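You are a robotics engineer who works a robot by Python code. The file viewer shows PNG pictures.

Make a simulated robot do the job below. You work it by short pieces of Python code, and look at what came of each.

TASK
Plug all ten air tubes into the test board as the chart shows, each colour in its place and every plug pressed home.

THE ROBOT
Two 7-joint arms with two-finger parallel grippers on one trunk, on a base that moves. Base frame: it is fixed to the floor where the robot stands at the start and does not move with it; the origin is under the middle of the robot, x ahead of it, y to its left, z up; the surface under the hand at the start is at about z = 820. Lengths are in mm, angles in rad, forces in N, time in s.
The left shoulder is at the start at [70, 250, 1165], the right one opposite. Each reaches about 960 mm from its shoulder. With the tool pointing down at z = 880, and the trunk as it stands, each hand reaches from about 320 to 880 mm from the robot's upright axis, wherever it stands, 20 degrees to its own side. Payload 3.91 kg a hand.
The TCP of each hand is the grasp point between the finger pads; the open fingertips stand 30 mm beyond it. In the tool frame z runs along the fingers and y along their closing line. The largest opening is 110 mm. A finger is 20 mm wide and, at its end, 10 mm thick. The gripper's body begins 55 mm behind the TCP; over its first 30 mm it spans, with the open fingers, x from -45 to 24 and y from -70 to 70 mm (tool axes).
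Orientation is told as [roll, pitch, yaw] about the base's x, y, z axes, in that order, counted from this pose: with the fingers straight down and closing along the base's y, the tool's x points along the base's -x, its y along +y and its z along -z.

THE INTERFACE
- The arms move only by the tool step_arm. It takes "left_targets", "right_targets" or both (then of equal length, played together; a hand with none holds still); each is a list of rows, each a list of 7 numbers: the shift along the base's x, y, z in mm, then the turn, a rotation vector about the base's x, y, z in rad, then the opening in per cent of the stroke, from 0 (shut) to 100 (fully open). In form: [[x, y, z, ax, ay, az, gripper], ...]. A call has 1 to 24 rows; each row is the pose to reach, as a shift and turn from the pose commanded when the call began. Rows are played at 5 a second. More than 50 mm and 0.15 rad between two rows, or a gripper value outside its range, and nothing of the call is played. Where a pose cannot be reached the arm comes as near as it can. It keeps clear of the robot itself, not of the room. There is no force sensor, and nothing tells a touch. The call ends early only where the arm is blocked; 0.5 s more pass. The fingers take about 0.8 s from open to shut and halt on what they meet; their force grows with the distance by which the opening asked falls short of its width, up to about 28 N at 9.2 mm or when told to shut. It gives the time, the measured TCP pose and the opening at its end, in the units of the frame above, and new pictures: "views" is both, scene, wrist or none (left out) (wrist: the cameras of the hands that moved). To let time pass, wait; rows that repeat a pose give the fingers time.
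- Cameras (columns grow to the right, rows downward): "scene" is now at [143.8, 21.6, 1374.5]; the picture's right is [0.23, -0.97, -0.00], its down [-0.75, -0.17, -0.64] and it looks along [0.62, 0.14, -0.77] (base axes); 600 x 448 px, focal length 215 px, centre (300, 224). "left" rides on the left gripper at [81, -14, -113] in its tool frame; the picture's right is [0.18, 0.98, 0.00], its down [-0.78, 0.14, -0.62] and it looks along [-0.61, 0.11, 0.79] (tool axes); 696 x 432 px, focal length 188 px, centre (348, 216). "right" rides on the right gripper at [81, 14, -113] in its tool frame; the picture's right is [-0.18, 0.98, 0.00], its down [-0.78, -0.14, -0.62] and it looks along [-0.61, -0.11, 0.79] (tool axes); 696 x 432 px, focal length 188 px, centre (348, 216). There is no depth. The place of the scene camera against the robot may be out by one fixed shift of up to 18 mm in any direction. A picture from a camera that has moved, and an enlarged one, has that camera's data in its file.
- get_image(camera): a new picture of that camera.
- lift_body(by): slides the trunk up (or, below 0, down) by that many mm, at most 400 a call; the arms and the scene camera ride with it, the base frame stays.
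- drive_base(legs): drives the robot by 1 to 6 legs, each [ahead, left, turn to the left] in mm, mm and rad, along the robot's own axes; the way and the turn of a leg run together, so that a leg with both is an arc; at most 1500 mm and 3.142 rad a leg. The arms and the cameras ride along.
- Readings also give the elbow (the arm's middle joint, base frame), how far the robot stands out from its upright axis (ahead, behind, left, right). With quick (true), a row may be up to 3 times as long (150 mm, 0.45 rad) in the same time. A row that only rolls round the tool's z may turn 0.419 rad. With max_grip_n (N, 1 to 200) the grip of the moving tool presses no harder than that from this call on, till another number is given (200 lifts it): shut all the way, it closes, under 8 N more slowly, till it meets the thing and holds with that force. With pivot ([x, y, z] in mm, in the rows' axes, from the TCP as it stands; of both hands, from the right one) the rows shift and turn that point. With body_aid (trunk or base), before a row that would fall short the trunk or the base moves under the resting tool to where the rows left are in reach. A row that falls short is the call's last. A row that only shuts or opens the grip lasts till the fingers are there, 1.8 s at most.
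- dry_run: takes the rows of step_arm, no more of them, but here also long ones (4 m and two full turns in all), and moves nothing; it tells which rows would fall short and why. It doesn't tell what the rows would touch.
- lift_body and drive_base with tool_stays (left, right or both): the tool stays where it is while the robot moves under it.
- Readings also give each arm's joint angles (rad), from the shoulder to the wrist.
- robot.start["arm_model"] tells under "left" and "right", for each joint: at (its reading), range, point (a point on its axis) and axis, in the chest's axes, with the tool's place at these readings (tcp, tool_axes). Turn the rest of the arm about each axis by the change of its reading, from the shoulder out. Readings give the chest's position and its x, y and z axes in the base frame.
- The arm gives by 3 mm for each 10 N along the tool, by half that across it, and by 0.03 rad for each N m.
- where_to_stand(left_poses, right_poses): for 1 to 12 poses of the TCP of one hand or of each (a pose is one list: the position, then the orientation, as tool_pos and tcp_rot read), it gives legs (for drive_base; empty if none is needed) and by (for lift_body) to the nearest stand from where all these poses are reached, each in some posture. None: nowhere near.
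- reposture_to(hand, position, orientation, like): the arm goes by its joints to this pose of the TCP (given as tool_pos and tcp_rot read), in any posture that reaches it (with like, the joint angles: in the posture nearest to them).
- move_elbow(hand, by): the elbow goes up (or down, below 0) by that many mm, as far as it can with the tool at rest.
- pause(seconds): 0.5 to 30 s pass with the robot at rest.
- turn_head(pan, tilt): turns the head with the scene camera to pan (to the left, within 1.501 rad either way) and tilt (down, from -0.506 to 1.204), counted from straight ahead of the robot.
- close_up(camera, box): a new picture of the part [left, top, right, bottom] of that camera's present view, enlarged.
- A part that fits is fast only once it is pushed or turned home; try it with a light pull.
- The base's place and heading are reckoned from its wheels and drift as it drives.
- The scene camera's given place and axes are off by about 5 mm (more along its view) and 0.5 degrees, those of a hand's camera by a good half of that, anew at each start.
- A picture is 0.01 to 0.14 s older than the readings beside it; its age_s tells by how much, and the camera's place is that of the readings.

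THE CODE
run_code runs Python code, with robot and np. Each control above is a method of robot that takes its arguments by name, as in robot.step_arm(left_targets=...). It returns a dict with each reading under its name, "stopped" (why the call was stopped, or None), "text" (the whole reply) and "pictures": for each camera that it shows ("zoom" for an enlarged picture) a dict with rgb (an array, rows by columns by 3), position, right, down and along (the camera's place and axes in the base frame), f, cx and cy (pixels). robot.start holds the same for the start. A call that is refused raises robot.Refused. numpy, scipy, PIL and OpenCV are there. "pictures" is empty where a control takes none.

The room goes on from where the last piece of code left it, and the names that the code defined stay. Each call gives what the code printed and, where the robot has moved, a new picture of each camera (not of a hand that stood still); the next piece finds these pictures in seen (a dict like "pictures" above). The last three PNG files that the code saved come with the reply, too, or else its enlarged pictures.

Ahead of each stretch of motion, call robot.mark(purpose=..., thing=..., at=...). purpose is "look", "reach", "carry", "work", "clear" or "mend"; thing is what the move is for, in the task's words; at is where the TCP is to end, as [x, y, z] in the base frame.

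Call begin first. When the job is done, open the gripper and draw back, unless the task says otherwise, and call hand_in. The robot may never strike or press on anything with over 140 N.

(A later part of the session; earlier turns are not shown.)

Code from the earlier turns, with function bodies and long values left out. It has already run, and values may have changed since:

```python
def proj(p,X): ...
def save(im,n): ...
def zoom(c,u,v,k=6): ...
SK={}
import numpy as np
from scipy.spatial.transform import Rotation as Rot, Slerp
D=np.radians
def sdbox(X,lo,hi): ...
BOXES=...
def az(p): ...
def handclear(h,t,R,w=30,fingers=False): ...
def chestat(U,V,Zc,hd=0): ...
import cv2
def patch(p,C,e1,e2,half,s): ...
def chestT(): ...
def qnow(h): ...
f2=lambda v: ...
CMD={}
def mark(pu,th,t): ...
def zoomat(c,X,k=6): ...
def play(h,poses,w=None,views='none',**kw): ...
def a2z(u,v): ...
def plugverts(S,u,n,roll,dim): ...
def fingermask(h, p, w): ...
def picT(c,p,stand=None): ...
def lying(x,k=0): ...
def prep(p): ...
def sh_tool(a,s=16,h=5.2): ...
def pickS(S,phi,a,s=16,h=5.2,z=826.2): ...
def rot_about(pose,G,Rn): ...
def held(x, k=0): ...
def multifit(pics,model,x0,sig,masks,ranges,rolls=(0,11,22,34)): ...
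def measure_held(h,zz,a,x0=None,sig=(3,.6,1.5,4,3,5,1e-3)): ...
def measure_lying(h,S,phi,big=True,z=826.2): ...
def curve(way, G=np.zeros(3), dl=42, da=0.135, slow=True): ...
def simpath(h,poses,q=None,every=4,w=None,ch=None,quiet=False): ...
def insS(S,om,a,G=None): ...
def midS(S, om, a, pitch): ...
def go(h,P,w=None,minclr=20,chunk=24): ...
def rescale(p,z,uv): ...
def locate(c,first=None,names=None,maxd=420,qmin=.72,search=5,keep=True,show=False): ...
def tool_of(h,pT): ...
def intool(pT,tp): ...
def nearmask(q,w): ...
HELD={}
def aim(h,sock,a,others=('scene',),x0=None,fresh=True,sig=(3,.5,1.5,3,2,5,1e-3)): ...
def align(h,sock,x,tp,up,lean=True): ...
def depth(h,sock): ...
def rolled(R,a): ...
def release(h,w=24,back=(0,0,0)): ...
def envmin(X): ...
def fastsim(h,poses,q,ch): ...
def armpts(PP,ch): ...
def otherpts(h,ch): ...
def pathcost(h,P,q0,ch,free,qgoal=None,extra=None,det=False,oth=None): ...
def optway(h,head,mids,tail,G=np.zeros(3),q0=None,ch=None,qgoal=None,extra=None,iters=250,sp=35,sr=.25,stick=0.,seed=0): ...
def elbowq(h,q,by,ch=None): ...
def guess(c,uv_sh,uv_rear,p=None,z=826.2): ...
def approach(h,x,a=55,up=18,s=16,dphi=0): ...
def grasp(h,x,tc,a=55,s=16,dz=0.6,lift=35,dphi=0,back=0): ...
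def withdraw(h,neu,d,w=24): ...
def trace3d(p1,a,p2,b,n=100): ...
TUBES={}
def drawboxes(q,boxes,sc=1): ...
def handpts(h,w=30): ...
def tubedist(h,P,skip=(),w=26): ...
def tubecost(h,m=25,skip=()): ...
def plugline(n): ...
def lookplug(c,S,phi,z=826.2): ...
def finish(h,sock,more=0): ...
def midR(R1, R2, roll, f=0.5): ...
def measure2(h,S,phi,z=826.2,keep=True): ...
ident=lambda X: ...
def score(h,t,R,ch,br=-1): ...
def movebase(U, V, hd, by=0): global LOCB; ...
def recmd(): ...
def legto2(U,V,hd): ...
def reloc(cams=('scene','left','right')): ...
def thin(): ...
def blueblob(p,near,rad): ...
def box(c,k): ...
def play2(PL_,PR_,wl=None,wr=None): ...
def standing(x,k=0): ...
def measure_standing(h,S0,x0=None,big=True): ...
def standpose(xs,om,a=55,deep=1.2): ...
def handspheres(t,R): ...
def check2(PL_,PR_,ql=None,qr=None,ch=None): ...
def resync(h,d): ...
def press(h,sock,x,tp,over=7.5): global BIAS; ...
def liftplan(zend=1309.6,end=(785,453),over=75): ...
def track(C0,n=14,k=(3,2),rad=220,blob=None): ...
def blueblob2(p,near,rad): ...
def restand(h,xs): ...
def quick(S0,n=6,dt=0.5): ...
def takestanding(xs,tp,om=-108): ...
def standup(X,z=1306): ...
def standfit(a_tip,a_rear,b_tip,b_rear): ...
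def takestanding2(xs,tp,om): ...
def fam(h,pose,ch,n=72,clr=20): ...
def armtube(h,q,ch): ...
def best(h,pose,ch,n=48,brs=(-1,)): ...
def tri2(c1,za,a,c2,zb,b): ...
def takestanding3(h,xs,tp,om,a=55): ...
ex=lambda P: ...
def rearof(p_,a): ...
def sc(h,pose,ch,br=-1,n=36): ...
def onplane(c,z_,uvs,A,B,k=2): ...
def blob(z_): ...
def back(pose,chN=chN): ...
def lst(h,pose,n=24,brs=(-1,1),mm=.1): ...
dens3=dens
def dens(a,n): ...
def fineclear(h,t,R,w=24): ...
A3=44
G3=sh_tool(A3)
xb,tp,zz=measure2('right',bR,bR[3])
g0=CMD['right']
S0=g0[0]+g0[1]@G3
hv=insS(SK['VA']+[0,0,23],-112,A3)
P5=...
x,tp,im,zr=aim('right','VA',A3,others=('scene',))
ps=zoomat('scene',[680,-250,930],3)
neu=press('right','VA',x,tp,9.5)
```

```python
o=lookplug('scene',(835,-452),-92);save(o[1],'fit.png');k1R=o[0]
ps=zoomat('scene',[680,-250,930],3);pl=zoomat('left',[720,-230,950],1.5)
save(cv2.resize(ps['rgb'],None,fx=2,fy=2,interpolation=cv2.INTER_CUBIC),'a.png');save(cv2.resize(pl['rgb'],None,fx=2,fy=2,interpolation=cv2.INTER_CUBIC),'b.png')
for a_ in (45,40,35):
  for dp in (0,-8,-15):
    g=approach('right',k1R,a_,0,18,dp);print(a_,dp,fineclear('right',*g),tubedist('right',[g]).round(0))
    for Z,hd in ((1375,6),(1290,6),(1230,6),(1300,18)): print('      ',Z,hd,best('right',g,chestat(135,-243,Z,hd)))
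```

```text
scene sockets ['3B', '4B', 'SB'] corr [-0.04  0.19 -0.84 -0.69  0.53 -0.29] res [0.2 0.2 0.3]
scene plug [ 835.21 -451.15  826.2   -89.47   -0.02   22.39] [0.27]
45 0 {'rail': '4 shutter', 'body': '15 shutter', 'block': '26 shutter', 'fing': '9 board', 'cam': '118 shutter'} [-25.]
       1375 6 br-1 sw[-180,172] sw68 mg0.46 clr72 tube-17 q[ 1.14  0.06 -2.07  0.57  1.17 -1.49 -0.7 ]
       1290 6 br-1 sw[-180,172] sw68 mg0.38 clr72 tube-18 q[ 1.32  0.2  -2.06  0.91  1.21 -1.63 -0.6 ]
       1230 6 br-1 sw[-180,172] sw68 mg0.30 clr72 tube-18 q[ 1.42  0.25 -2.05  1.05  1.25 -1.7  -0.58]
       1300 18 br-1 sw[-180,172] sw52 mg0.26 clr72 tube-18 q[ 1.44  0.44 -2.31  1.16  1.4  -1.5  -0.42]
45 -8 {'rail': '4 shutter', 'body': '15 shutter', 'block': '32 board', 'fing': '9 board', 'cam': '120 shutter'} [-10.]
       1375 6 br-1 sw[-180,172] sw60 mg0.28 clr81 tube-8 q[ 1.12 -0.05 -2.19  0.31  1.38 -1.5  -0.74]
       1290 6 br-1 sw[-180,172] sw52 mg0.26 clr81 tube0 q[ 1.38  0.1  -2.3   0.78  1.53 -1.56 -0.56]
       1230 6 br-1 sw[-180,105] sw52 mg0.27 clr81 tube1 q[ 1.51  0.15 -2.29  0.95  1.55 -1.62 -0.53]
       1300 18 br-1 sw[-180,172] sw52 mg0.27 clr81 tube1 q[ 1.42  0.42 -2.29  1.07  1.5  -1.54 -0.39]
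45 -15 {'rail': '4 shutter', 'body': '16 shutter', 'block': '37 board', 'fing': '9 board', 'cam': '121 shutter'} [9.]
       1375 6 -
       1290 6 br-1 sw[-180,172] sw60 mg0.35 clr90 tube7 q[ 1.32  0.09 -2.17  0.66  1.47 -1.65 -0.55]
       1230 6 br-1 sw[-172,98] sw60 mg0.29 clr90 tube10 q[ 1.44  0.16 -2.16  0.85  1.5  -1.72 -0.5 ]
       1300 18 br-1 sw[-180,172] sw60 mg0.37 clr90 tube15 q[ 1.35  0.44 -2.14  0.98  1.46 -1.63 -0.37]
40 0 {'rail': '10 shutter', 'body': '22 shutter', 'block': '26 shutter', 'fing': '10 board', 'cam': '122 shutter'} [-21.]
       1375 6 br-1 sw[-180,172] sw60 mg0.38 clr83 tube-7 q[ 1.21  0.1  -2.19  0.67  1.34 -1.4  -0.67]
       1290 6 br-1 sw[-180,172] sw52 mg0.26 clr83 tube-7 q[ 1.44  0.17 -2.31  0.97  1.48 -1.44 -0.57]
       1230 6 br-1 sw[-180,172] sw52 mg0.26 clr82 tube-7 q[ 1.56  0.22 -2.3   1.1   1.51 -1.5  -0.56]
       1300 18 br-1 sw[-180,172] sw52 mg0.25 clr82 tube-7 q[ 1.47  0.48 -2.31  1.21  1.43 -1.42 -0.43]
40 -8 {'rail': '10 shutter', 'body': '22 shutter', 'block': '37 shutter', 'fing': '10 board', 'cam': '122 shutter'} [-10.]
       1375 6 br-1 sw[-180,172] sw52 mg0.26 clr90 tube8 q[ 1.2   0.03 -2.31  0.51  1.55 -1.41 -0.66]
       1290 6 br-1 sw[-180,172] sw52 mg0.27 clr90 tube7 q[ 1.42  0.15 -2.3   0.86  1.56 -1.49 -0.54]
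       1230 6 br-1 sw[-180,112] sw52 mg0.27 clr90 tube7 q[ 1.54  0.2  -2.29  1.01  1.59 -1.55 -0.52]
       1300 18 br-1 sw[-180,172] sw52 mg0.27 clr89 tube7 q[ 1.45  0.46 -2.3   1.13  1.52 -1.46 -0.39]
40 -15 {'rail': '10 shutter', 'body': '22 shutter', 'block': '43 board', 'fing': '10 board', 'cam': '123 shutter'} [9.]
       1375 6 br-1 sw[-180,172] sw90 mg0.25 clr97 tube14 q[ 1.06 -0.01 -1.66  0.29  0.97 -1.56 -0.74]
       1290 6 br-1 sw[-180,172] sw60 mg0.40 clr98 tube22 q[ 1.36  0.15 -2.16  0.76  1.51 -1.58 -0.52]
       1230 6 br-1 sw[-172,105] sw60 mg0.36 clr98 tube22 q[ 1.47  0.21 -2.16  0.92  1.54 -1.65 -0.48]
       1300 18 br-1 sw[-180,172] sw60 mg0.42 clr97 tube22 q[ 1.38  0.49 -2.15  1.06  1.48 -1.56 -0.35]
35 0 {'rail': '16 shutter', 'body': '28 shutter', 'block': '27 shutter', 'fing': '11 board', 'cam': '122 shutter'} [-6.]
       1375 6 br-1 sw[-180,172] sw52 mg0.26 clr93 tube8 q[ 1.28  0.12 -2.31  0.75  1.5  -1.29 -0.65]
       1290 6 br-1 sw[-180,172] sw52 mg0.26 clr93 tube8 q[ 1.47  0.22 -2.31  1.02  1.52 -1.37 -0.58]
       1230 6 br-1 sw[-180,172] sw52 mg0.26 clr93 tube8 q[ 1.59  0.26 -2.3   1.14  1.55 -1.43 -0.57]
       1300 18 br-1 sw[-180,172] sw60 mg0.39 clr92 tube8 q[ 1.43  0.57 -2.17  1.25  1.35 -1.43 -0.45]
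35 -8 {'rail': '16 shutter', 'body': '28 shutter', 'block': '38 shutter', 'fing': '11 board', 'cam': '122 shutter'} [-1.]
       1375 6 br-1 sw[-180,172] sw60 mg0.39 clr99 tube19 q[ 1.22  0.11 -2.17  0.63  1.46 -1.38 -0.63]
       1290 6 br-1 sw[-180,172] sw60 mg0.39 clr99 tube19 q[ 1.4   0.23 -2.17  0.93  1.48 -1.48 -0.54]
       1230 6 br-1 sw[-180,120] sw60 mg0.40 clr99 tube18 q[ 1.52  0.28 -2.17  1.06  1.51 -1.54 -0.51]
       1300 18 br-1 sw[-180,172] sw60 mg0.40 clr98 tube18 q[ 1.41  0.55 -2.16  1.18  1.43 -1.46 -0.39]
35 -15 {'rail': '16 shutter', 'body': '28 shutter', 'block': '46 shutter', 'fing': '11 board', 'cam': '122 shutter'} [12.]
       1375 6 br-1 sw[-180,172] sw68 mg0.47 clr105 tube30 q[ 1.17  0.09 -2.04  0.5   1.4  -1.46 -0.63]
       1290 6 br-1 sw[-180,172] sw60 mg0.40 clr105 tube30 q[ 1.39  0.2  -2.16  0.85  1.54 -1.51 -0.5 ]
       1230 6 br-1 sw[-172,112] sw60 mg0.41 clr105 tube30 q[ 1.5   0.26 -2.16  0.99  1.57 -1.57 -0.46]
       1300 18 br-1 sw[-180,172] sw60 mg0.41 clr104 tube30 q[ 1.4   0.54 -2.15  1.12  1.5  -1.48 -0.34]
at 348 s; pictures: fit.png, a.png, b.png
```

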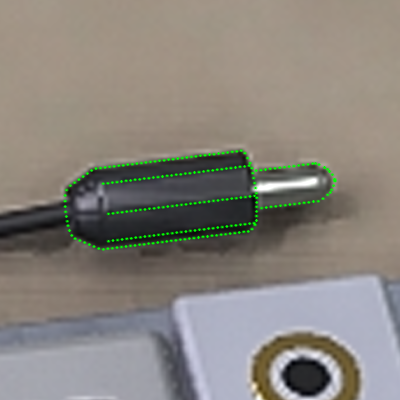

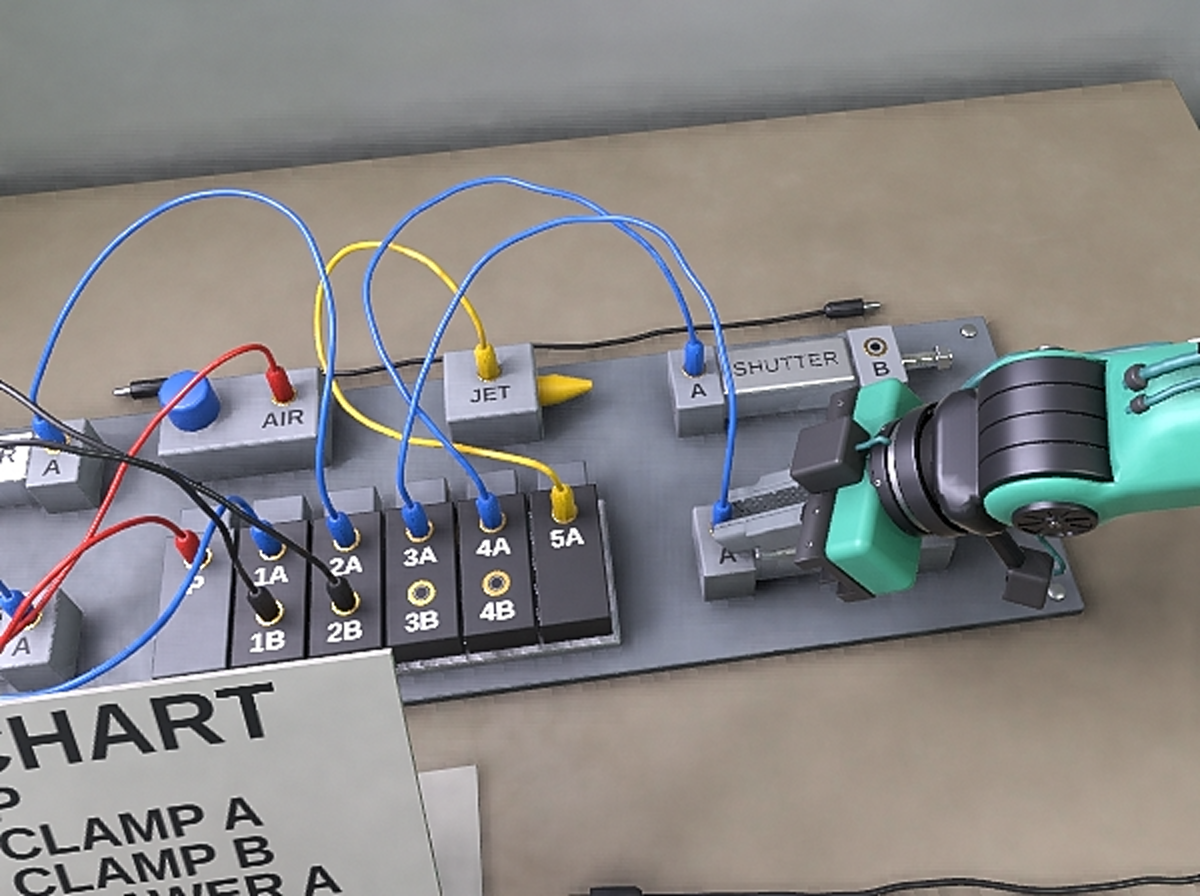

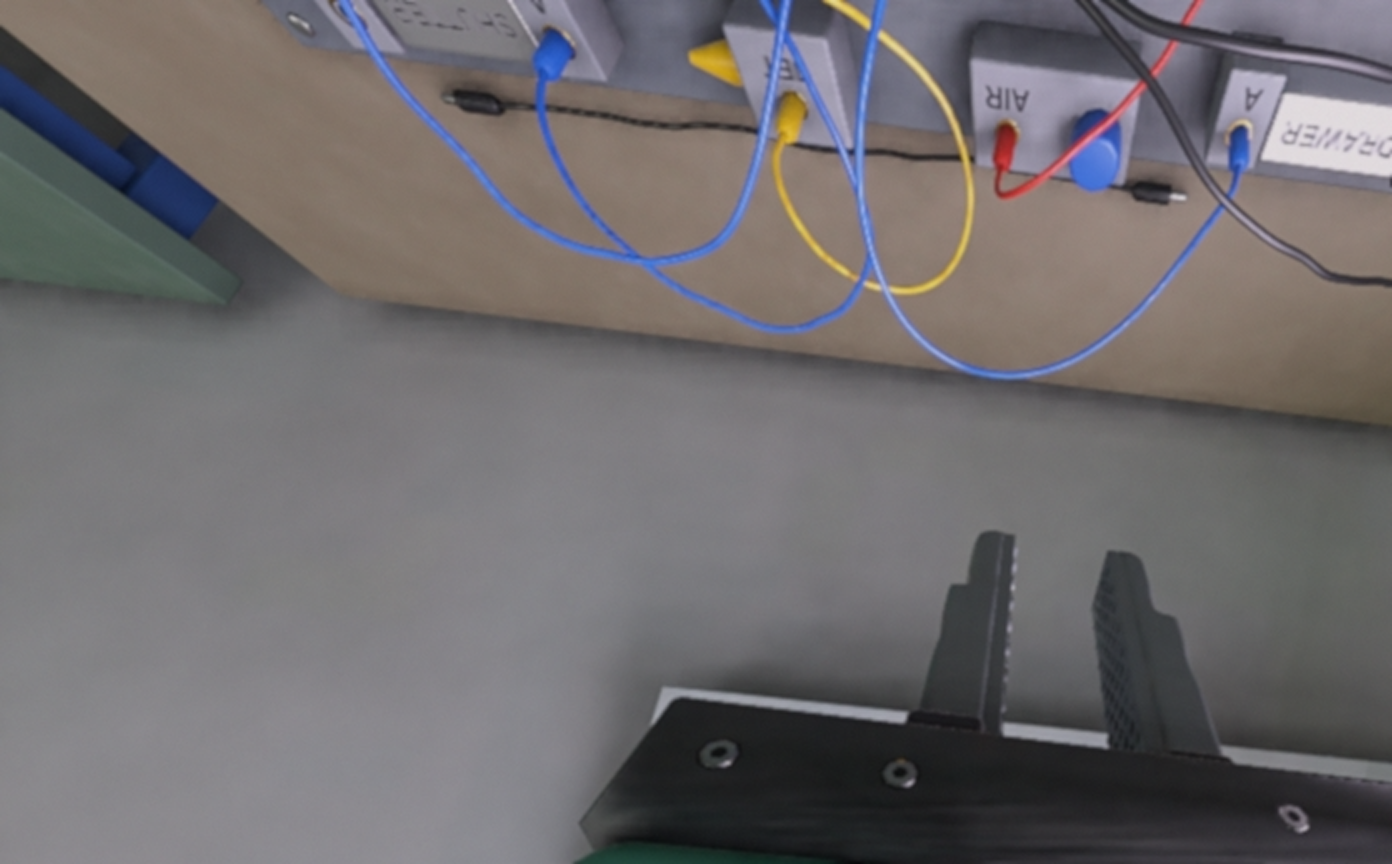

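```python
z_=zoomat('scene',[815,-450,826]);fr=locate('scene',z_,keep=False);p_=fr(z_)
im,ok,g=patch(p_,np.array([815,-450,826.]),np.array([0,-1.,0]),np.array([-1.,0,0]),100,4)
im=im.copy()
for U in range(790,841,10):
    y=int((815-U+100)*4);cv2.line(im,(0,y),(25,y),(0,255,0),1);cv2.line(im,(775,y),(799,y),(0,255,0),1);cv2.line(im,(330,y),(345,y),(0,255,0),1);cv2.putText(im,str(U),(28,y+4),0,.4,(0,255,0))
save(im[230:570],'a.png')
a_=np.array([(447,320),(470,272),(510,238),(560,220),(610,217),(660,228),(700,275),(722,330),(733,400),(730,460),(722,505)])/2
b_=np.array([(787,0),(772,100),(755,175),(725,235),(690,256),(640,260),(570,245),(510,210),(450,140),(390,80),(345,5)])/2
Xb=trace3d(picT('scene',ps),np.vstack([[(420/2,390/2)],a_]),picT('left',pl),b_);Xb=Xb[0] if isinstance(Xb,tuple) else Xb;print(Xb[::max(1,len(Xb)//10)].round(0).tolist())
```

```text
scene sockets ['3B', '4B', 'SB'] corr [-0.04  0.19 -0.83 -0.69  0.53 -0.27] res [0.2 0.2 0.3]
[[713.0, -148.0, 943.0], [741.0, -163.0, 960.0], [765.0, -180.0, 979.0], [784.0, -206.0, 993.0], [791.0, -239.0, 1002.0], [792.0, -273.0, 998.0], [780.0, -303.0, 993.0], [753.0, -320.0, 982.0], [720.0, -325.0, 979.0], [692.0, -327.0, 960.0]]
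at 348 s; pictures: a.png
```

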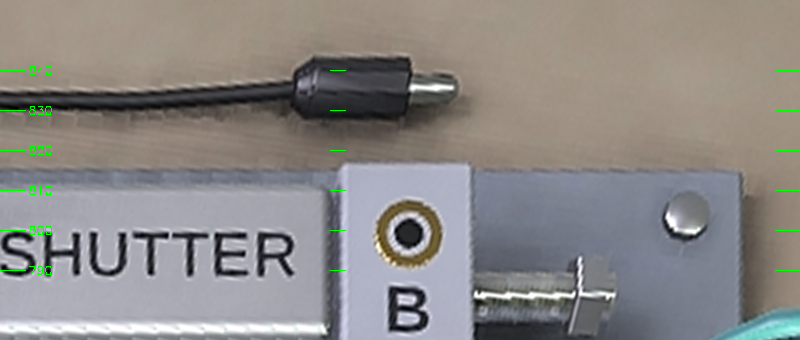

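```python
TUBES['bR']=np.vstack([dens3(np.vstack([plugline('3A'),[[690,-140,922]],Xb[:1]]))[0],Xb,dens3(np.vstack([Xb[-1:],[[665,-323,930]],plugline('VA')[::-1]]))[0]])
BOXES['board']=([585,-545,820],[815,313,826])
A4=38;G4=sh_tool(A4,19)
def tubedist2(h,P,w=26):
    X_=np.vstack(list(TUBES.values()));out=[];sg=1 if h=='right' else -1
    for t_,R_ in P:
        Y=(X_-t_)@R_;cyl=np.maximum(np.hypot(Y[:,0],Y[:,1])-46,np.abs(Y[:,2]+170)-70)
        out.append(np.minimum.reduce([sdbox(Y,[-10,-w/2-12,-55],[10,w/2+12,30]),sdbox(Y,[-24,-62,-100],[24,62,-55]),sdbox(Y,[-45,-20,-100],[0,20,-56]),cyl,sdbox(Y,[45,sg*14-16,-150],[110,sg*14+16,-103])]).min())
    return np.array(out)
for a_,dp in ((38,-6),(38,-10),(35,-6),(35,-10),(33,-5)):
    g=approach('right',k1R,a_,0,19,dp);print(a_,dp,tubedist2('right',[g]).round(0),fineclear('right',*g),best('right',g,chestT()))
    for om in (-120,-135): g=insS(SK['4B'],om,a_,sh_tool(a_,19.5));print('     4B',om,tubedist2('right',[g]).round(0),fineclear('right',*g),best('right',g,chestT()))
```

```text
38 -6 [3.] {'rail': '12 shutter', 'body': '24 shutter', 'block': '35 shutter', 'fing': '11 board', 'cam': '122 shutter'} br-1 sw[-180,172] sw52 mg0.26 clr92 tube7 q[ 1.24  0.06 -2.31  0.59  1.54 -1.37 -0.65]
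     4B -120 [20.] {'rail': '46 vice', 'body': '53 vice', 'block': '92 valve', 'fing': '16 valve', 'cam': '69 board'} br-1 sw[-180,172] sw150 mg0.71 clr105 tube88 q[ 0.13  0.37 -0.73  1.8   0.57 -0.76 -0.26]
     4B -135 [25.] {'rail': '46 vice', 'body': '55 vice', 'block': '92 valve', 'fing': '16 valve', 'cam': '90 board'} br-1 sw[-180,172] sw98 mg0.67 clr92 tube120 q[ 0.89  0.55 -1.82  1.85 -0.17 -0.79  1.4 ]
38 -10 [10.] {'rail': '12 shutter', 'body': '24 shutter', 'block': '40 shutter', 'fing': '11 board', 'cam': '122 shutter'} br-1 sw[-180,172] sw60 mg0.39 clr96 tube13 q[ 1.19  0.05 -2.17  0.51  1.46 -1.43 -0.65]
     4B -120 [20.] {'rail': '46 vice', 'body': '53 vice', 'block': '92 valve', 'fing': '16 valve', 'cam': '69 board'} br-1 sw[-180,172] sw150 mg0.71 clr105 tube88 q[ 0.13  0.37 -0.73  1.8   0.57 -0.76 -0.26]
     4B -135 [25.] {'rail': '46 vice', 'body': '55 vice', 'block': '92 valve', 'fing': '16 valve', 'cam': '90 board'} br-1 sw[-180,172] sw98 mg0.67 clr92 tube120 q[ 0.89  0.55 -1.82  1.85 -0.17 -0.79  1.4 ]
35 -6 [11.] {'rail': '16 shutter', 'body': '28 shutter', 'block': '35 shutter', 'fing': '11 board', 'cam': '122 shutter'} br-1 sw[-180,172] sw60 mg0.39 clr97 tube15 q[ 1.23  0.12 -2.18  0.66  1.44 -1.37 -0.64]
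     4B -120 [20.] {'rail': '41 vice', 'body': '48 vice', 'block': '90 valve', 'fing': '15 valve', 'cam': '61 board'} br-1 sw[-180,172] sw158 mg0.70 clr98 tube88 q[ 0.05  0.29 -0.62  1.79  0.62 -0.75 -0.44]
     4B -135 [25.] {'rail': '41 vice', 'body': '49 vice', 'block': '90 valve', 'fing': '15 valve', 'cam': '85 board'} br-1 sw[-180,172] sw98 mg0.68 clr96 tube122 q[ 0.88  0.55 -1.82  1.84 -0.27 -0.77  1.47]
35 -10 [18.] {'rail': '16 shutter', 'body': '28 shutter', 'block': '40 shutter', 'fing': '11 board', 'cam': '122 shutter'} br-1 sw[-180,172] sw60 mg0.39 clr101 tube21 q[ 1.21  0.1  -2.17  0.59  1.48 -1.39 -0.63]
     4B -120 [20.] {'rail': '41 vice', 'body': '48 vice', 'block': '90 valve', 'fing': '15 valve', 'cam': '61 board'} br-1 sw[-180,172] sw158 mg0.70 clr98 tube88 q[ 0.05  0.29 -0.62  1.79  0.62 -0.75 -0.44]
     4B -135 [25.] {'rail': '41 vice', 'body': '49 vice', 'block': '90 valve', 'fing': '15 valve', 'cam': '85 board'} br-1 sw[-180,172] sw98 mg0.68 clr96 tube122 q[ 0.88  0.55 -1.82  1.84 -0.27 -0.77  1.47]
33 -5 [16.] {'rail': '18 shutter', 'body': '30 shutter', 'block': '34 shutter', 'fing': '12 board', 'cam': '122 shutter'} br-1 sw[-180,172] sw60 mg0.39 clr100 tube20 q[ 1.24  0.15 -2.17  0.71  1.44 -1.34 -0.64]
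     4B -120 [20.] {'rail': '38 vice', 'body': '44 vice', 'block': '88 valve', 'fing': '14 valve', 'cam': '56 board'} br-1 sw[-180,172] sw158 mg0.70 clr93 tube89 q[ 0.04  0.3  -0.61  1.78  0.66 -0.7  -0.47]
     4B -135 [25.] {'rail': '38 vice', 'body': '46 vice', 'block': '88 valve', 'fing': '14 valve', 'cam': '81 board'} br-1 sw[-180,172] sw98 mg0.68 clr99 tube123 q[ 0.86  0.55 -1.83  1.83 -0.34 -0.76  1.52]
at 348 s; pictures: none, as the robot has not moved
```

```python
A4=36;S4=20;G4=sh_tool(A4,S4)
def tubecost2(h,m=25): return lambda P,Q:(np.clip(m-tubedist2(h,P),0,None)**2).sum()/300
t,R=neu;hovR=approach('right',k1R,A4,22,S4,-8);hovR=(hovR[0]+[3,0,0],hovR[1]);upR=(hovR[0]+[5,-25,55],hovR[1])
Rm=Slerp([0,1],Rot.from_matrix([R,hovR[1]]))(.5).as_matrix()
res=[]
for sd in (0,1):
    Pw=optway('right',[(t,R),(t+az(-112)*35+[0,0,35],R)],[(np.array([745,-470,950.])-Rm@G4,Rm)],[upR,hovR],G=G4,extra=tubecost2('right',m=20),iters=150,sp=12,sr=.1,stick=.1,seed=sd)
    res.append(Pw);Q,PP,e=fastsim('right',Pw,qnow('right'),chestT());print(tubedist2('right',Pw).round(0),[round(armtube('right',v,chestT())) for v in Q])
```

```text
rows 16 cost 6.39 margin 0.34(j3) arm 115 hand 3 self 208 other 291 step 0.24 min|q6| 0.25 err 0.002 qend [ 1.27  0.11 -2.22  0.68  1.5  -1.41 -0.61] elbow [ 605. -476. 1246.]
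  vias [array([ 745., -462.,  944.])]
[ 9. 30. 44. 56. 66. 73. 81. 80. 71. 62. 58. 62. 61. 52. 34. 22.] [153, 181, 188, 193, 192, 187, 178, 167, 154, 140, 120, 104, 90, 60, 35, 22]
rows 16 cost 6.40 margin 0.38(j3) arm 112 hand 3 self 208 other 298 step 0.24 min|q6| 0.25 err 0.002 qend [ 1.26  0.12 -2.19  0.68  1.47 -1.42 -0.61] elbow [ 604. -479. 1244.]
  vias [array([ 749., -465.,  942.])]
[ 9. 31. 44. 56. 66. 74. 83. 79. 71. 64. 61. 62. 60. 52. 34. 22.] [153, 181, 189, 193, 192, 186, 177, 165, 153, 138, 119, 104, 89, 60, 35, 22]
at 348 s; pictures: none, as the robot has not moved
```

```python
Pw=res[1]
mark('clear','blue tube in VICE A',Pw[2][0])
play('right',[(t,R),(t,R)]+Pw[:3],[0,24]+[24]*3)
mark('reach','black tube for 4B and SHUTTER B',hovR[0])
go('right',Pw[3:],24)
xk,tp,zz=measure2('right',k1R,k1R[3])
fr=locate('right',zz,keep=False);z_=zoomat('right',[820,-460,826],3.5);p_=fr(z_)
im,ok,g=patch(p_,np.array([820,-470,826.]),np.array([0,-1.,0]),np.array([-1.,0,0]),60,6);im=im.copy()
for U in range(800,841,5):
    y=int((820-U+60)*6)
    for x_ in (0,300,690): cv2.line(im,(x_,y),(x_+25,y),(0,255,0),1)
    cv2.putText(im,str(U),(28,y+4),0,.4,(0,255,0))
save(im[180:540],'a.png')
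```

```text
t=349.4 right at [ 633.8 -389.2  944.4] err [ 0.2 -2.3  1.6] 0.005 w 23.5 q [ 1.21  1.01 -1.94  1.98  0.96 -0.4   0.15] elb [ 471. -790. 1287.] 
t=352.9 right at [ 836.3 -423.5  872.7] err [-3.  -1.8 -0.4] 0.008 w 23.5 q [ 1.26  0.15 -2.12  0.74  1.4  -1.45 -0.58] elb [ 603. -492. 1244.] 
   predicted [ 1.26  0.12 -2.2   0.68  1.48 -1.41 -0.61]
right sockets ['SB', 'VB'] corr [ 1.04 -0.58 -0.68  0.63  1.31 -0.72] res [0.1 0.1]
plug [ 834.93 -451.26  826.2   -90.64    0.02   19.08] [0.07] 0.53 free z 824.4 true-cmd [-1.5 -1.5 -0.4]
right sockets ['SB', 'VB'] corr [ 1.04 -0.58 -0.68  0.62  1.31 -0.72] res [0.1 0.1]
at 353 s; pictures: scene, right, fit.png, a.png
```

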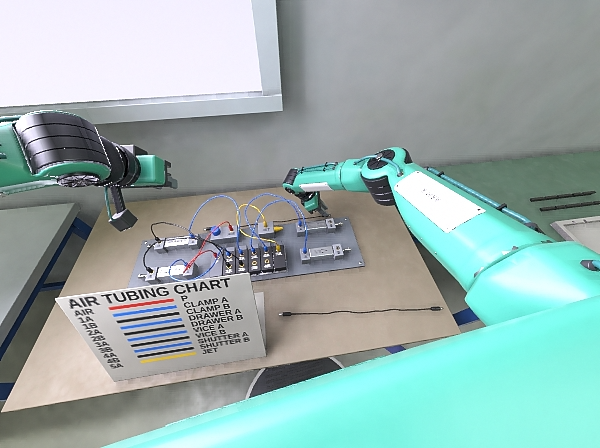

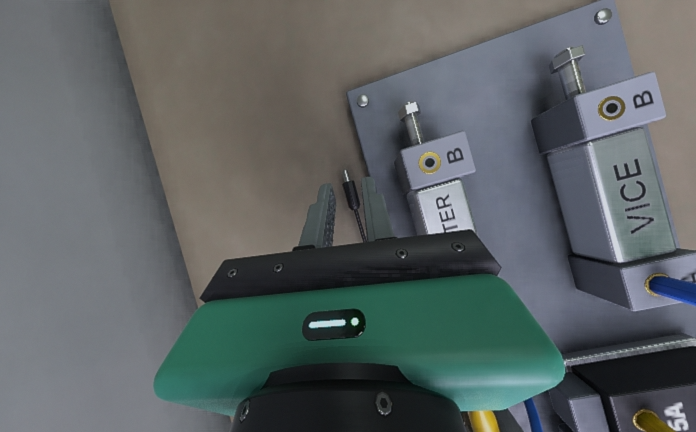

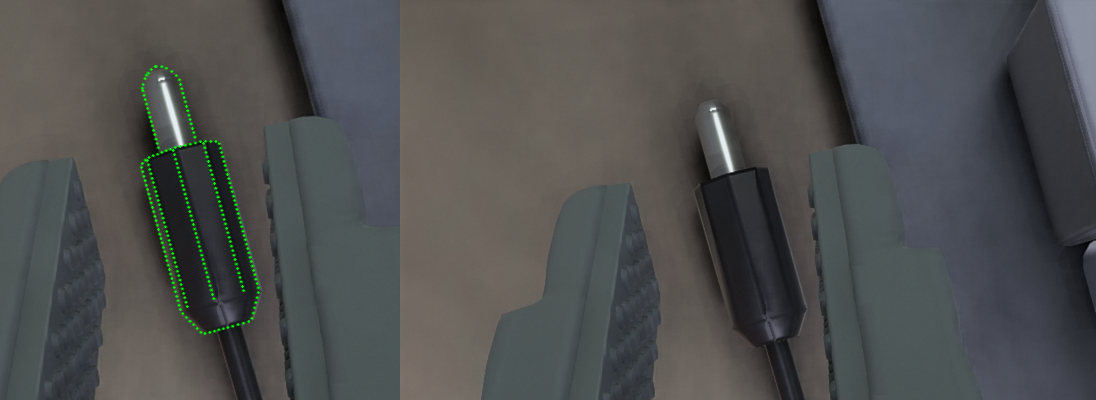

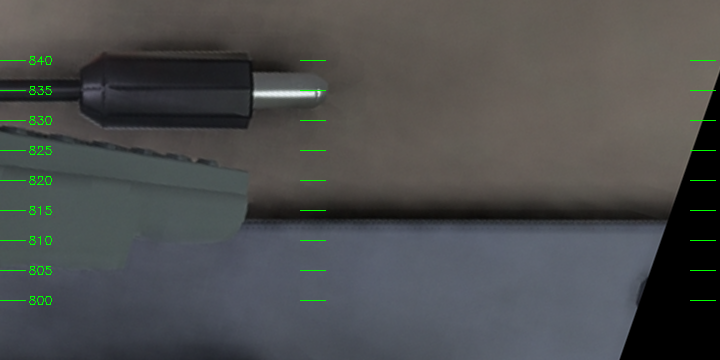

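```python
xg=np.array(xk);xg[0]+=3.0
g=approach('right',xg,A4,0,S4,-6.5)
for y in (11.75,22):
    print([(g[0]+g[1]@np.array([xx,y,zz_])).round(1).tolist() for xx,zz_ in ((-10,30),(10,30),(-10,16))])
print([(g[0]+g[1]@np.array([xx,-11.75,zz_])).round(1).tolist() for xx,zz_ in ((-10,30),(10,30),(-10,16))])
print(best('right',g,chestT()),tubedist2('right',[g]))
```

```text
[[826.5, -429.8, 821.0], [824.5, -445.9, 832.8], [827.5, -421.6, 832.3]]
[[816.3, -428.5, 821.0], [814.3, -444.6, 832.8], [817.3, -420.4, 832.3]]
[[849.8, -432.7, 821.0], [847.8, -448.8, 832.8], [850.8, -424.6, 832.3]]
br-1 sw[-180,172] sw60 mg0.39 clr99 tube17 q[ 1.21  0.09 -2.17  0.59  1.45 -1.39 -0.65] [12.9]
at 353 s; pictures: none, as the robot has not moved
```

```python
o=grasp('right',xg,tp[0],a=A4,s=S4,dz=0.3,dphi=-6.5)
print(HELD['right'])
def mS(S,om,pitch):
    t_,R_=midS(S,om,A4,pitch);return np.array(S,float)-R_@G4,R_
def tractrix(P,p0):
    p=np.array(p0,float);out=[]
    for t_,R_ in P:
        S=t_+R_@G4;d=np.interp(S[2],[826,900,1000,1090,1140],[520,430,330,225,150])
        u=R_@np.array([np.cos(D(A4)),0,np.sin(D(A4))]);hz=np.hypot(u[0],u[1]);d=d*(1-hz)+hz*np.interp(S[2],[826,1000,1100,1240],[530,450,380,200])
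        v=S[:2]-p;n=np.linalg.norm(v)
        if n>d:p=p+v*(1-d/n)
        out.append(p.copy())
    return np.array(out)
g0=CMD['right'];S0=g0[0]+g0[1]@G4
way=[g0,mS(S0+[12,-25,55],-98,4),mS([868,-600,985],-102,40),mS([865,-735,1075],-115,80),mS([770,-815,1090],-135,90),mS([610,-810,1090],-145,90),mS([480,-700,1090],-150,90),mS([470,-520,1075],-150,90),mS([545,-330,1000],-145,90),mS(SK['4B']+[-12,-18,75],-130,90),mS(SK['4B']+[0,0,23],-125,90)]
P6=curve(way,G4);pathcost('right',P6,qnow('right'),chestT(),(P6[0][0],P6[-1][0]),det=True)
Q,PP,e=fastsim('right',P6,qnow('right'),chestT());L_=tractrix(P6,(837,77))
for i in range(0,len(P6),3): print(i,(P6[i][0]+P6[i][1]@G4).round(0),L_[i].round(0),f2(Q[i]))
print(L_[-1],tubedist2('right',P6).round(0))
```

```text
t=354.4 right at [ 839.6 -422.7  852.8] err [-1.2 -2.4  1.4] 0.011 w 11.8 q [ 1.21  0.12 -2.12  0.64  1.38 -1.42 -0.61] elb [ 597. -477. 1224.] 
held [ 2.88  0.47 -0.21 36.37  2.48 27.38 36.  ] [0.11] 0.44
[ 2.9  0.5 -0.2 36.4  2.5 27.4 36. ]
rows 40 cost 80.61 margin -0.30(j3) arm 111 hand 15 self 103 other 999 step 0.52 min|q6| 0.02 err 0.002 qend [ 1.38  0.38 -2.4   1.88  2.73  0.74 -1.1 ] elbow [ 607. -580. 1290.]
0 [ 841. -456.  845.] [837.  65.] [ 1.24  0.15 -2.1   0.67  1.4  -1.42 -0.64]
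3 [ 859. -517.  926.] [840. -37.] [ 1.42  0.49 -2.    1.04  1.48 -1.32 -0.67]
6 [ 868. -601.  985.] [ 847. -171.] [ 1.45  0.82 -1.82  1.14  1.7  -1.18 -0.96]
9 [ 867. -674. 1043.] [ 854. -329.] [ 1.39  1.05 -1.64  1.11  2.02 -1.13 -1.22]
12 [ 859. -752. 1079.] [ 857. -492.] [ 1.26  1.18 -1.47  0.97  2.4  -1.13 -1.46]
15 [ 764. -815. 1090.] [ 837. -602.] [ 1.07  1.55 -1.45  1.34  2.7  -0.82 -1.5 ]
18 [ 642. -812. 1090.] [ 799. -651.] [ 1.03  1.86 -1.59  1.72  2.9  -0.59 -1.66]
21 [ 529. -770. 1090.] [ 738. -688.] [ 1.11  2.13 -1.8   2.05  2.99 -0.44 -1.82]
24 [ 476. -664. 1089.] [ 701. -692.] [ 1.15  2.24 -1.95  2.4   2.97 -0.15 -1.9 ]
27 [ 470. -540. 1078.] [ 668. -675.] [ 1.33  2.05 -2.26  2.64  2.89  0.32 -1.94]
30 [ 496. -423. 1044.] [ 649. -656.] [ 1.7   1.08 -2.87  2.65  2.52  1.15 -1.23]
33 [ 550. -321.  996.] [ 644. -641.] [ 1.49  0.69 -2.52  2.44  2.78  1.24 -1.16]
36 [ 610. -218.  957.] [ 637. -590.] [ 1.49  0.45 -2.41  2.14  2.88  0.96 -1.15]
39 [ 635. -181.  888.] [ 637. -590.] [ 1.38  0.38 -2.4   1.88  2.73  0.74 -1.1 ]
[ 636.7 -589.7] [ 31.  59.  92. 138. 181. 221. 239. 261. 275. 312. 361. 405. 426. 435. 443. 441. 450. 461. 473. 485. 488. 478. 462. 440. 408. 377. 347. 318. 290. 259. 224. 186. 150. 117.  93.  83.  78.  47.  32.
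  24.]
at 354 s; pictures: scene, right, 1468_zoom.png
```

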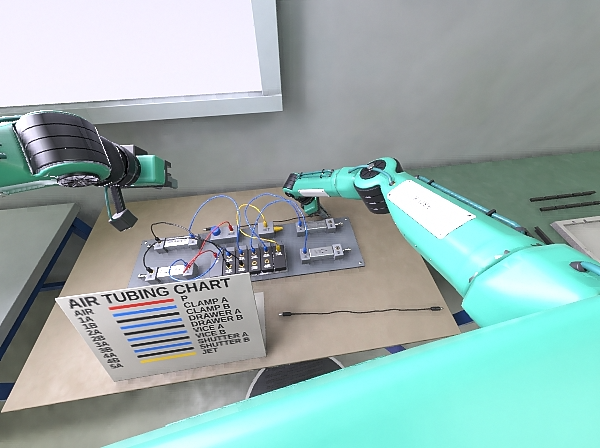

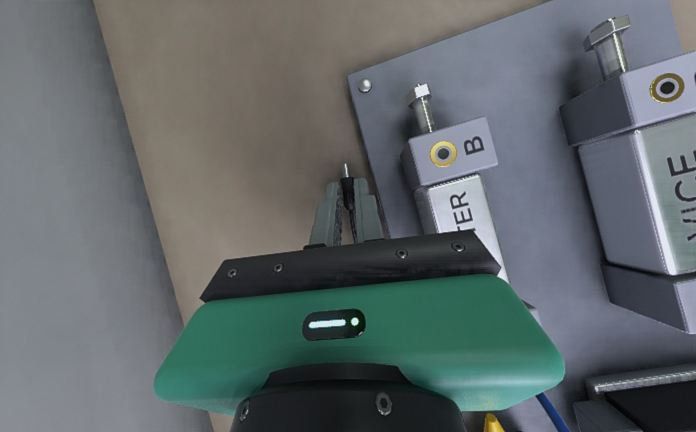

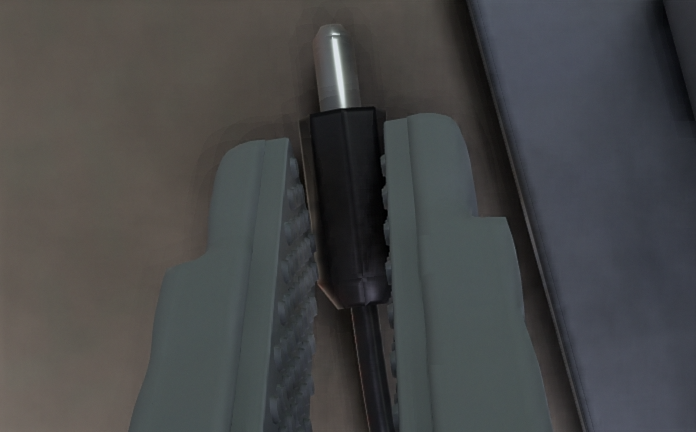

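```python
def tractrix(P,p0):
    p=np.array(p0,float);out=[]
    for t_,R_ in P:
        S=t_+R_@G4;u=R_@np.array([np.cos(D(A4)),0,np.sin(D(A4))]);f=np.degrees(np.arcsin(np.clip(-u[2],0,1)))/90
        zeq=S[2]+86*f**1.5;d=np.interp(zeq,[826,950,1050,1150,1240,1270,1290,1306],[530,470,400,320,205,155,115,75])
        v=S[:2]-p;n=np.linalg.norm(v)
        if n>d:p=p+v*(1-d/n)
        out.append(p.copy())
    return np.array(out)
way=[g0,mS(S0+[12,-25,55],-98,4),mS([868,-590,1000],-100,35),mS([865,-700,1130],-106,72),mS([830,-760,1185],-108,90)]
P6=curve(way,G4);pathcost('right',P6,qnow('right'),chestT(),(P6[0][0],P6[-1][0]),det=True)
q1=fastsim('right',P6,qnow('right'),chestT())[0][-1];L1=tractrix(P6,(837,77));print(L1[::2].round(0).tolist(),L1[-1])
for by in (0,-80,-160):
  q_=elbowq('right',q1,by) if by else q1
  way2=[P6[-1],mS([720,-785,1192],-105,90),mS([560,-765,1195],-100,90),mS([440,-720,1192],-95,90),mS([470,-580,1120],-97,90),mS([555,-390,1020],-115,90),mS(SK['4B']+[-14,-25,80],-125,90),mS(SK['4B']+[0,0,23],-125,90)]
  P7=curve(way2,G4);pathcost('right',P7,q_,chestT(),(P7[0][0],P7[-1][0]),det=True)
L_=tractrix(P7,L1[-1]);print(L_[::2].round(0).tolist(),L_[-1],tubedist2('right',P7).round(0))
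```

```text
rows 15 cost 7.62 margin 0.37(j5) arm 114 hand 14 self 210 other 999 step 0.15 min|q6| 1.23 err 0.002 qend [ 1.4   1.23 -1.45  0.93  2.49 -1.44 -1.56] elbow [ 417. -837. 1352.]
[[837.0, 65.0], [839.0, 1.0], [842.0, -84.0], [847.0, -183.0], [852.0, -282.0], [856.0, -392.0], [856.0, -525.0], [848.0, -608.0]] [ 847.8 -608. ]
rows 28 cost 28.27 margin 0.15(j4) arm 116 hand 27 self 177 other 999 step 0.74 min|q6| 0.20 err 0.002 qend [ 0.56  0.61 -1.35  1.88  0.14 -0.6   0.69] elbow [ 434. -678. 1092.]
rows 28 cost 131.05 margin -0.63(j1) arm 116 hand 27 self 177 other 999 step 0.73 min|q6| 0.00 err 0.003 qend [-1.78  2.75  0.77  1.88  2.74  0.73 -1.14] elbow [ 603. -587. 1283.]
rows 28 cost 366.90 margin -0.43(j6) arm 96 hand 27 self -171 other 999 step 0.15 min|q6| 1.19 err 0.003 qend [-0.19 -0.48  0.05  1.88  0.39 -1.19 -1.19] elbow [ 162. -306. 1024.]
[[845.0, -620.0], [819.0, -667.0], [771.0, -706.0], [704.0, -731.0], [630.0, -740.0], [585.0, -737.0], [585.0, -737.0], [585.0, -737.0], [585.0, -737.0], [585.0, -737.0], [584.0, -725.0], [584.0, -669.0], [587.0, -622.0], [587.0, -618.0]] [ 587.2 -618. ] [489. 496. 503. 507. 510. 513. 514. 517. 521. 522. 500. 461. 422. 383. 344. 305. 266. 226. 188. 150. 116.  87.  69.  70.  62.  44.  31.  24.]
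at 354 s; pictures: none, as the robot has not moved
```

```python
way=[g0,mS(S0+[12,-25,55],-98,4),mS([868,-580,1000],-100,35),mS([868,-670,1130],-104,72),mS([835,-725,1185],-106,90)]
P6=curve(way,G4);pathcost('right',P6,qnow('right'),chestT(),(P6[0][0],P6[-1][0]),det=True)
mark('carry','black tube round the board to 4B',P6[-1][0])
go('right',P6)
ps=zoomat('scene',[830,-600,950],2.5);save(cv2.resize(ps['rgb'],None,fx=2,fy=2,interpolation=cv2.INTER_CUBIC),'a.png')
```

```text
rows 15 cost 7.32 margin 0.38(j5) arm 113 hand 14 self 210 other 999 step 0.15 min|q6| 1.23 err 0.002 qend [ 1.4   1.22 -1.44  1.    2.48 -1.4  -1.53] elbow [ 421. -835. 1351.]
t=358.4 right at [ 826.8 -751.5 1215.6] err [-1.3 -2.5  1.1] 0.012 w 11.5 q [ 1.39  1.23 -1.43  1.03  2.47 -1.4  -1.5 ] elb [ 414. -838. 1354.] 
   predicted [ 1.39  1.21 -1.44  1.    2.48 -1.4  -1.53]
at 359 s; pictures: scene, right, a.png
```

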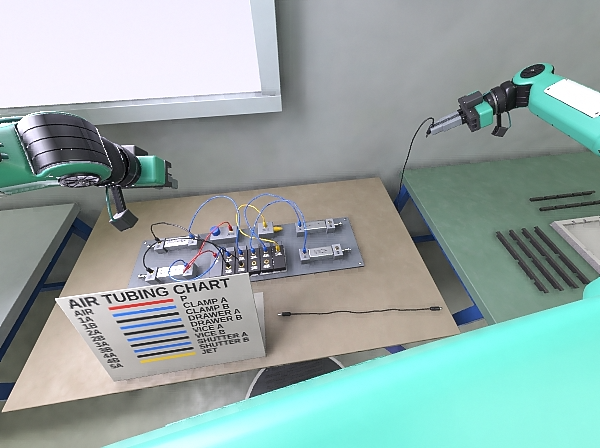

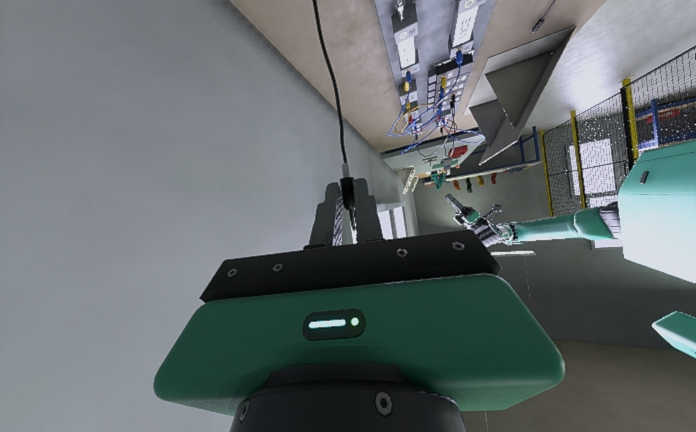

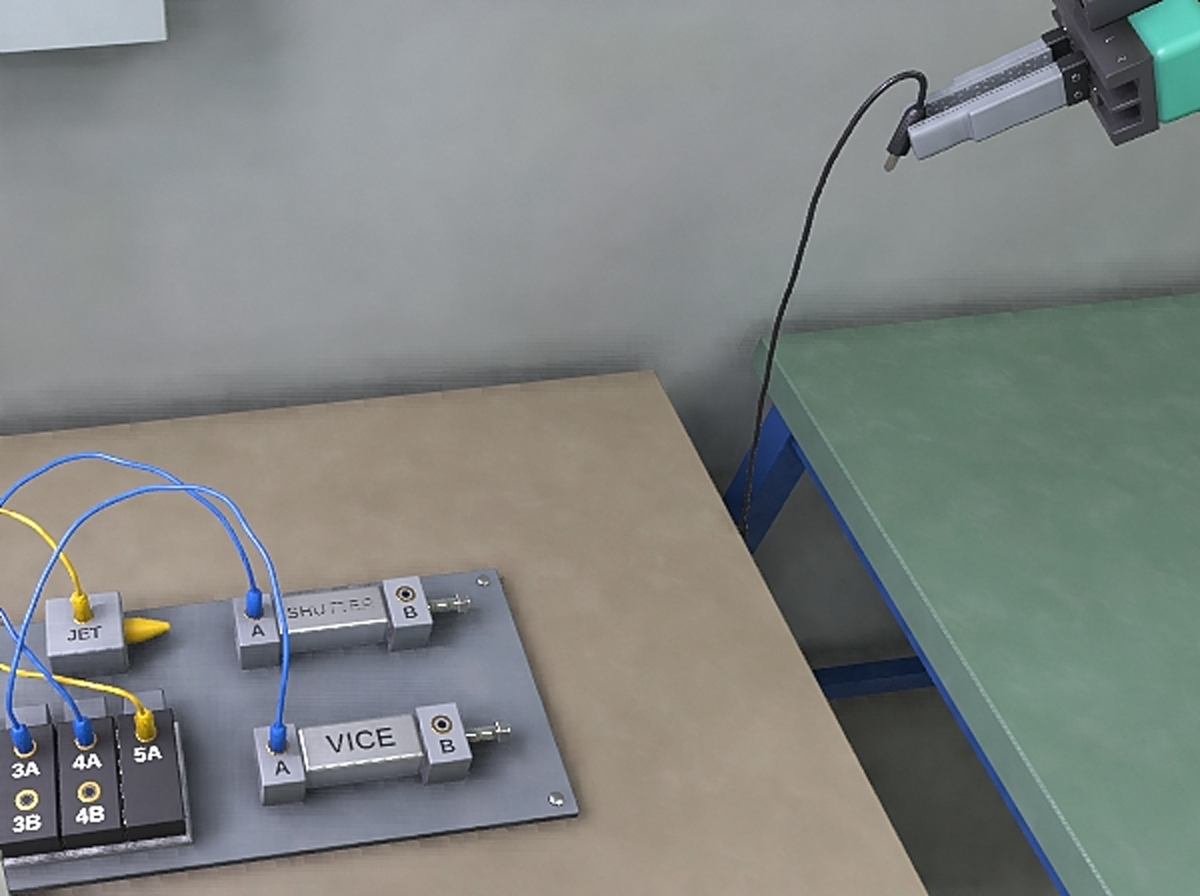

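```python
ims=[]
for i in range(3):
    z_=zoomat('scene',[830,-740,860],4);ims.append(z_['rgb'][:,100:500])
save(np.hstack(ims),'a.png')
p_=picT('scene',z_);print(proj(p_,np.array([[830,-785,820.],[900,-785,820]])))
zr=robot.get_image(camera='right')['pictures']['right'];save(zr['rgb'],'b.png')
```

```text
[[325.6 242.9]
 [300.7 197.1]]
at 359 s; pictures: a.png, b.png
```

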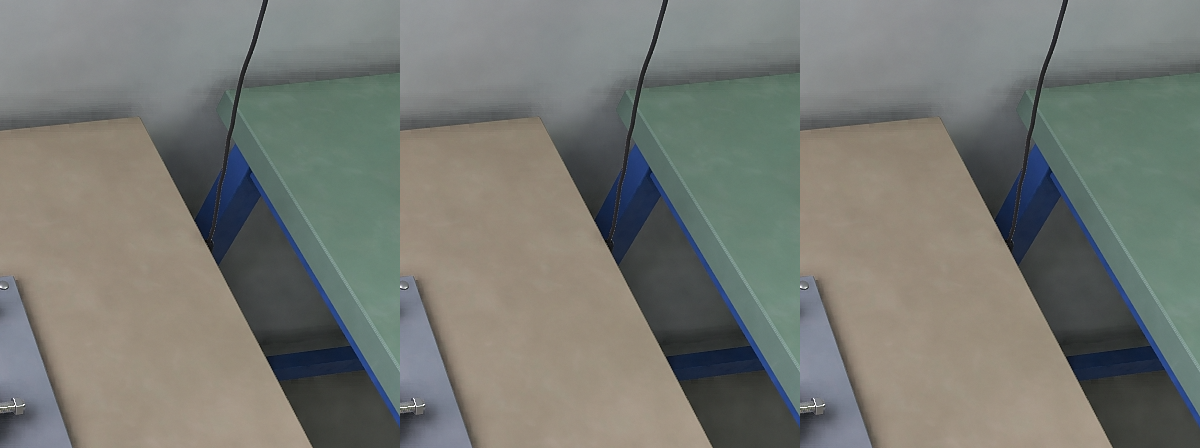

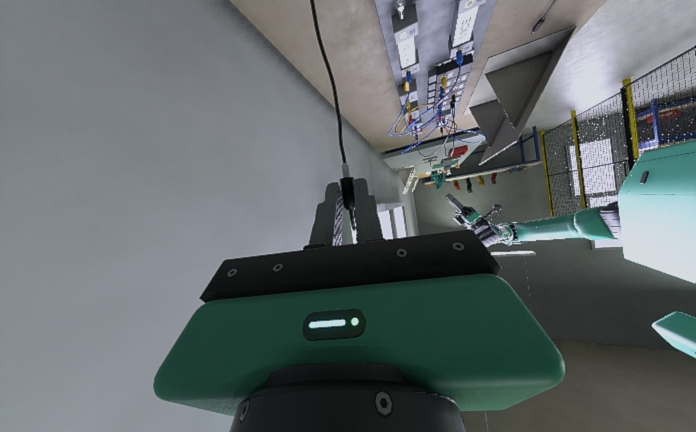

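```python
def twolegs(omA,zA,by,show=False):
    PA=curve([CMD['right'],mS([650,-718,1188],omA[0],90),mS([455,-700,zA],omA[1],90)],G4,dl=26)
    q_=elbowq('right',qnow('right'),by) if by else qnow('right')
    c=pathcost('right',PA,q_,chestT(),(PA[0][0],PA[-1][0]),det=show);qa=fastsim('right',PA,q_,chestT())[0][-1]
    PB=curve([PA[-1],mS([480,-580,1165],omA[2],90),mS([555,-400,1050],omA[3],90),mS(SK['4B']+[-14,-25,85],-125,90),mS(SK['4B']+[0,0,23],-125,90)],G4,dl=32)
    c+=pathcost('right',PB,qa,chestT(),(PB[0][0],PB[-1][0]),det=show);return c,PA,PB
out=[]
for o1 in (-90,-105):
  for o2 in (-70,-85,-100):
    for o3 in (-75,-90,-105):
      for o4 in (-100,-115):
        for by in (0,-40,60):
            out.append((twolegs((o1,o2,o3,o4),1188,by)[0],o1,o2,o3,o4,by))
out.sort();print(out[:8]);print([o for o in out if o[5]==0][:3])
b=[o for o in out if o[5]==0][0];twolegs(b[1:5],1188,0,True);b=out[0];twolegs(b[1:5],1188,b[5],True)
```

```text
[(np.float64(15.902034581970593), -90, -70, -75, -100, -40), (np.float64(16.37767113915376), -90, -70, -90, -100, -40), (np.float64(16.428216514121402), -105, -70, -75, -100, -40), (np.float64(16.909503989532066), -105, -70, -90, -100, -40), (np.float64(17.883483647903127), -90, -70, -75, -100, 0), (np.float64(17.911281443159737), -105, -70, -75, -100, 0), (np.float64(17.913635357512057), -90, -85, -75, -100, 0), (np.float64(17.942954826934788), -105, -85, -75, -100, 0)]
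[(np.float64(17.883483647903127), -90, -70, -75, -100, 0), (np.float64(17.911281443159737), -105, -70, -75, -100, 0), (np.float64(17.913635357512057), -90, -85, -75, -100, 0)]
rows 16 cost 5.67 margin 0.33(j5) arm 226 hand 194 self 303 other 999 step 0.08 min|q6| 1.40 err 0.002 qend [ 1.29  1.92 -1.51  1.91  2.5  -1.64 -1.9 ] elbow [ 155. -882. 1410.]
rows 22 cost 12.21 margin 0.24(j4) arm 116 hand 27 self 175 other 999 step 0.47 min|q6| 0.27 err 0.002 qend [ 0.56  0.6  -1.34  1.87  0.14 -0.61  0.68] elbow [ 434. -679. 1090.]
rows 16 cost 5.78 margin 0.24(j5) arm 226 hand 194 self 299 other 999 step 0.08 min|q6| 1.47 err 0.003 qend [ 0.8   1.96 -1.19  1.91  2.62 -1.54 -2.06] elbow [ 175. -874. 1474.]
rows 22 cost 10.13 margin 0.24(j4) arm 116 hand 27 self 171 other 999 step 0.32 min|q6| 0.41 err 0.002 qend [ 0.39  0.55 -1.13  1.87  0.26 -0.64  0.41] elbow [ 389. -667. 1056.]
at 359 s; pictures: none, as the robot has not moved
```

```python
PA=curve([CMD['right'],mS([650,-718,1188],-95,90),mS([450,-700,1188],-85,90)],G4,dl=23)
pathcost('right',PA,qnow('right'),chestT(),(PA[0][0],PA[-1][0]),det=True)
mark('carry','black tube round the board to 4B',PA[-1][0])
go('right',PA)
ps=robot.get_image(camera='scene')['pictures']['scene'];z_=zoom('scene',470,270,2.5);save(cv2.resize(z_['rgb'],None,fx=2,fy=2,interpolation=cv2.INTER_CUBIC),'a.png')
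```

```text
rows 19 cost 6.08 margin 0.30(j5) arm 225 hand 192 self 292 other 999 step 0.07 min|q6| 1.38 err 0.002 qend [ 1.29  2.05 -1.54  1.98  2.55 -1.47 -1.81] elbow [ 107. -868. 1422.]
t=363.4 right at [ 449.6 -726.4 1218.6] err [-2.6 -1.6  1.1] 0.011 w 11.5 q [ 1.31  2.06 -1.55  1.97  2.54 -1.48 -1.81] elb [  98. -863. 1419.] 
   predicted [ 1.29  2.05 -1.54  1.98  2.55 -1.47 -1.81]
at 364 s; pictures: scene, right, a.png
```

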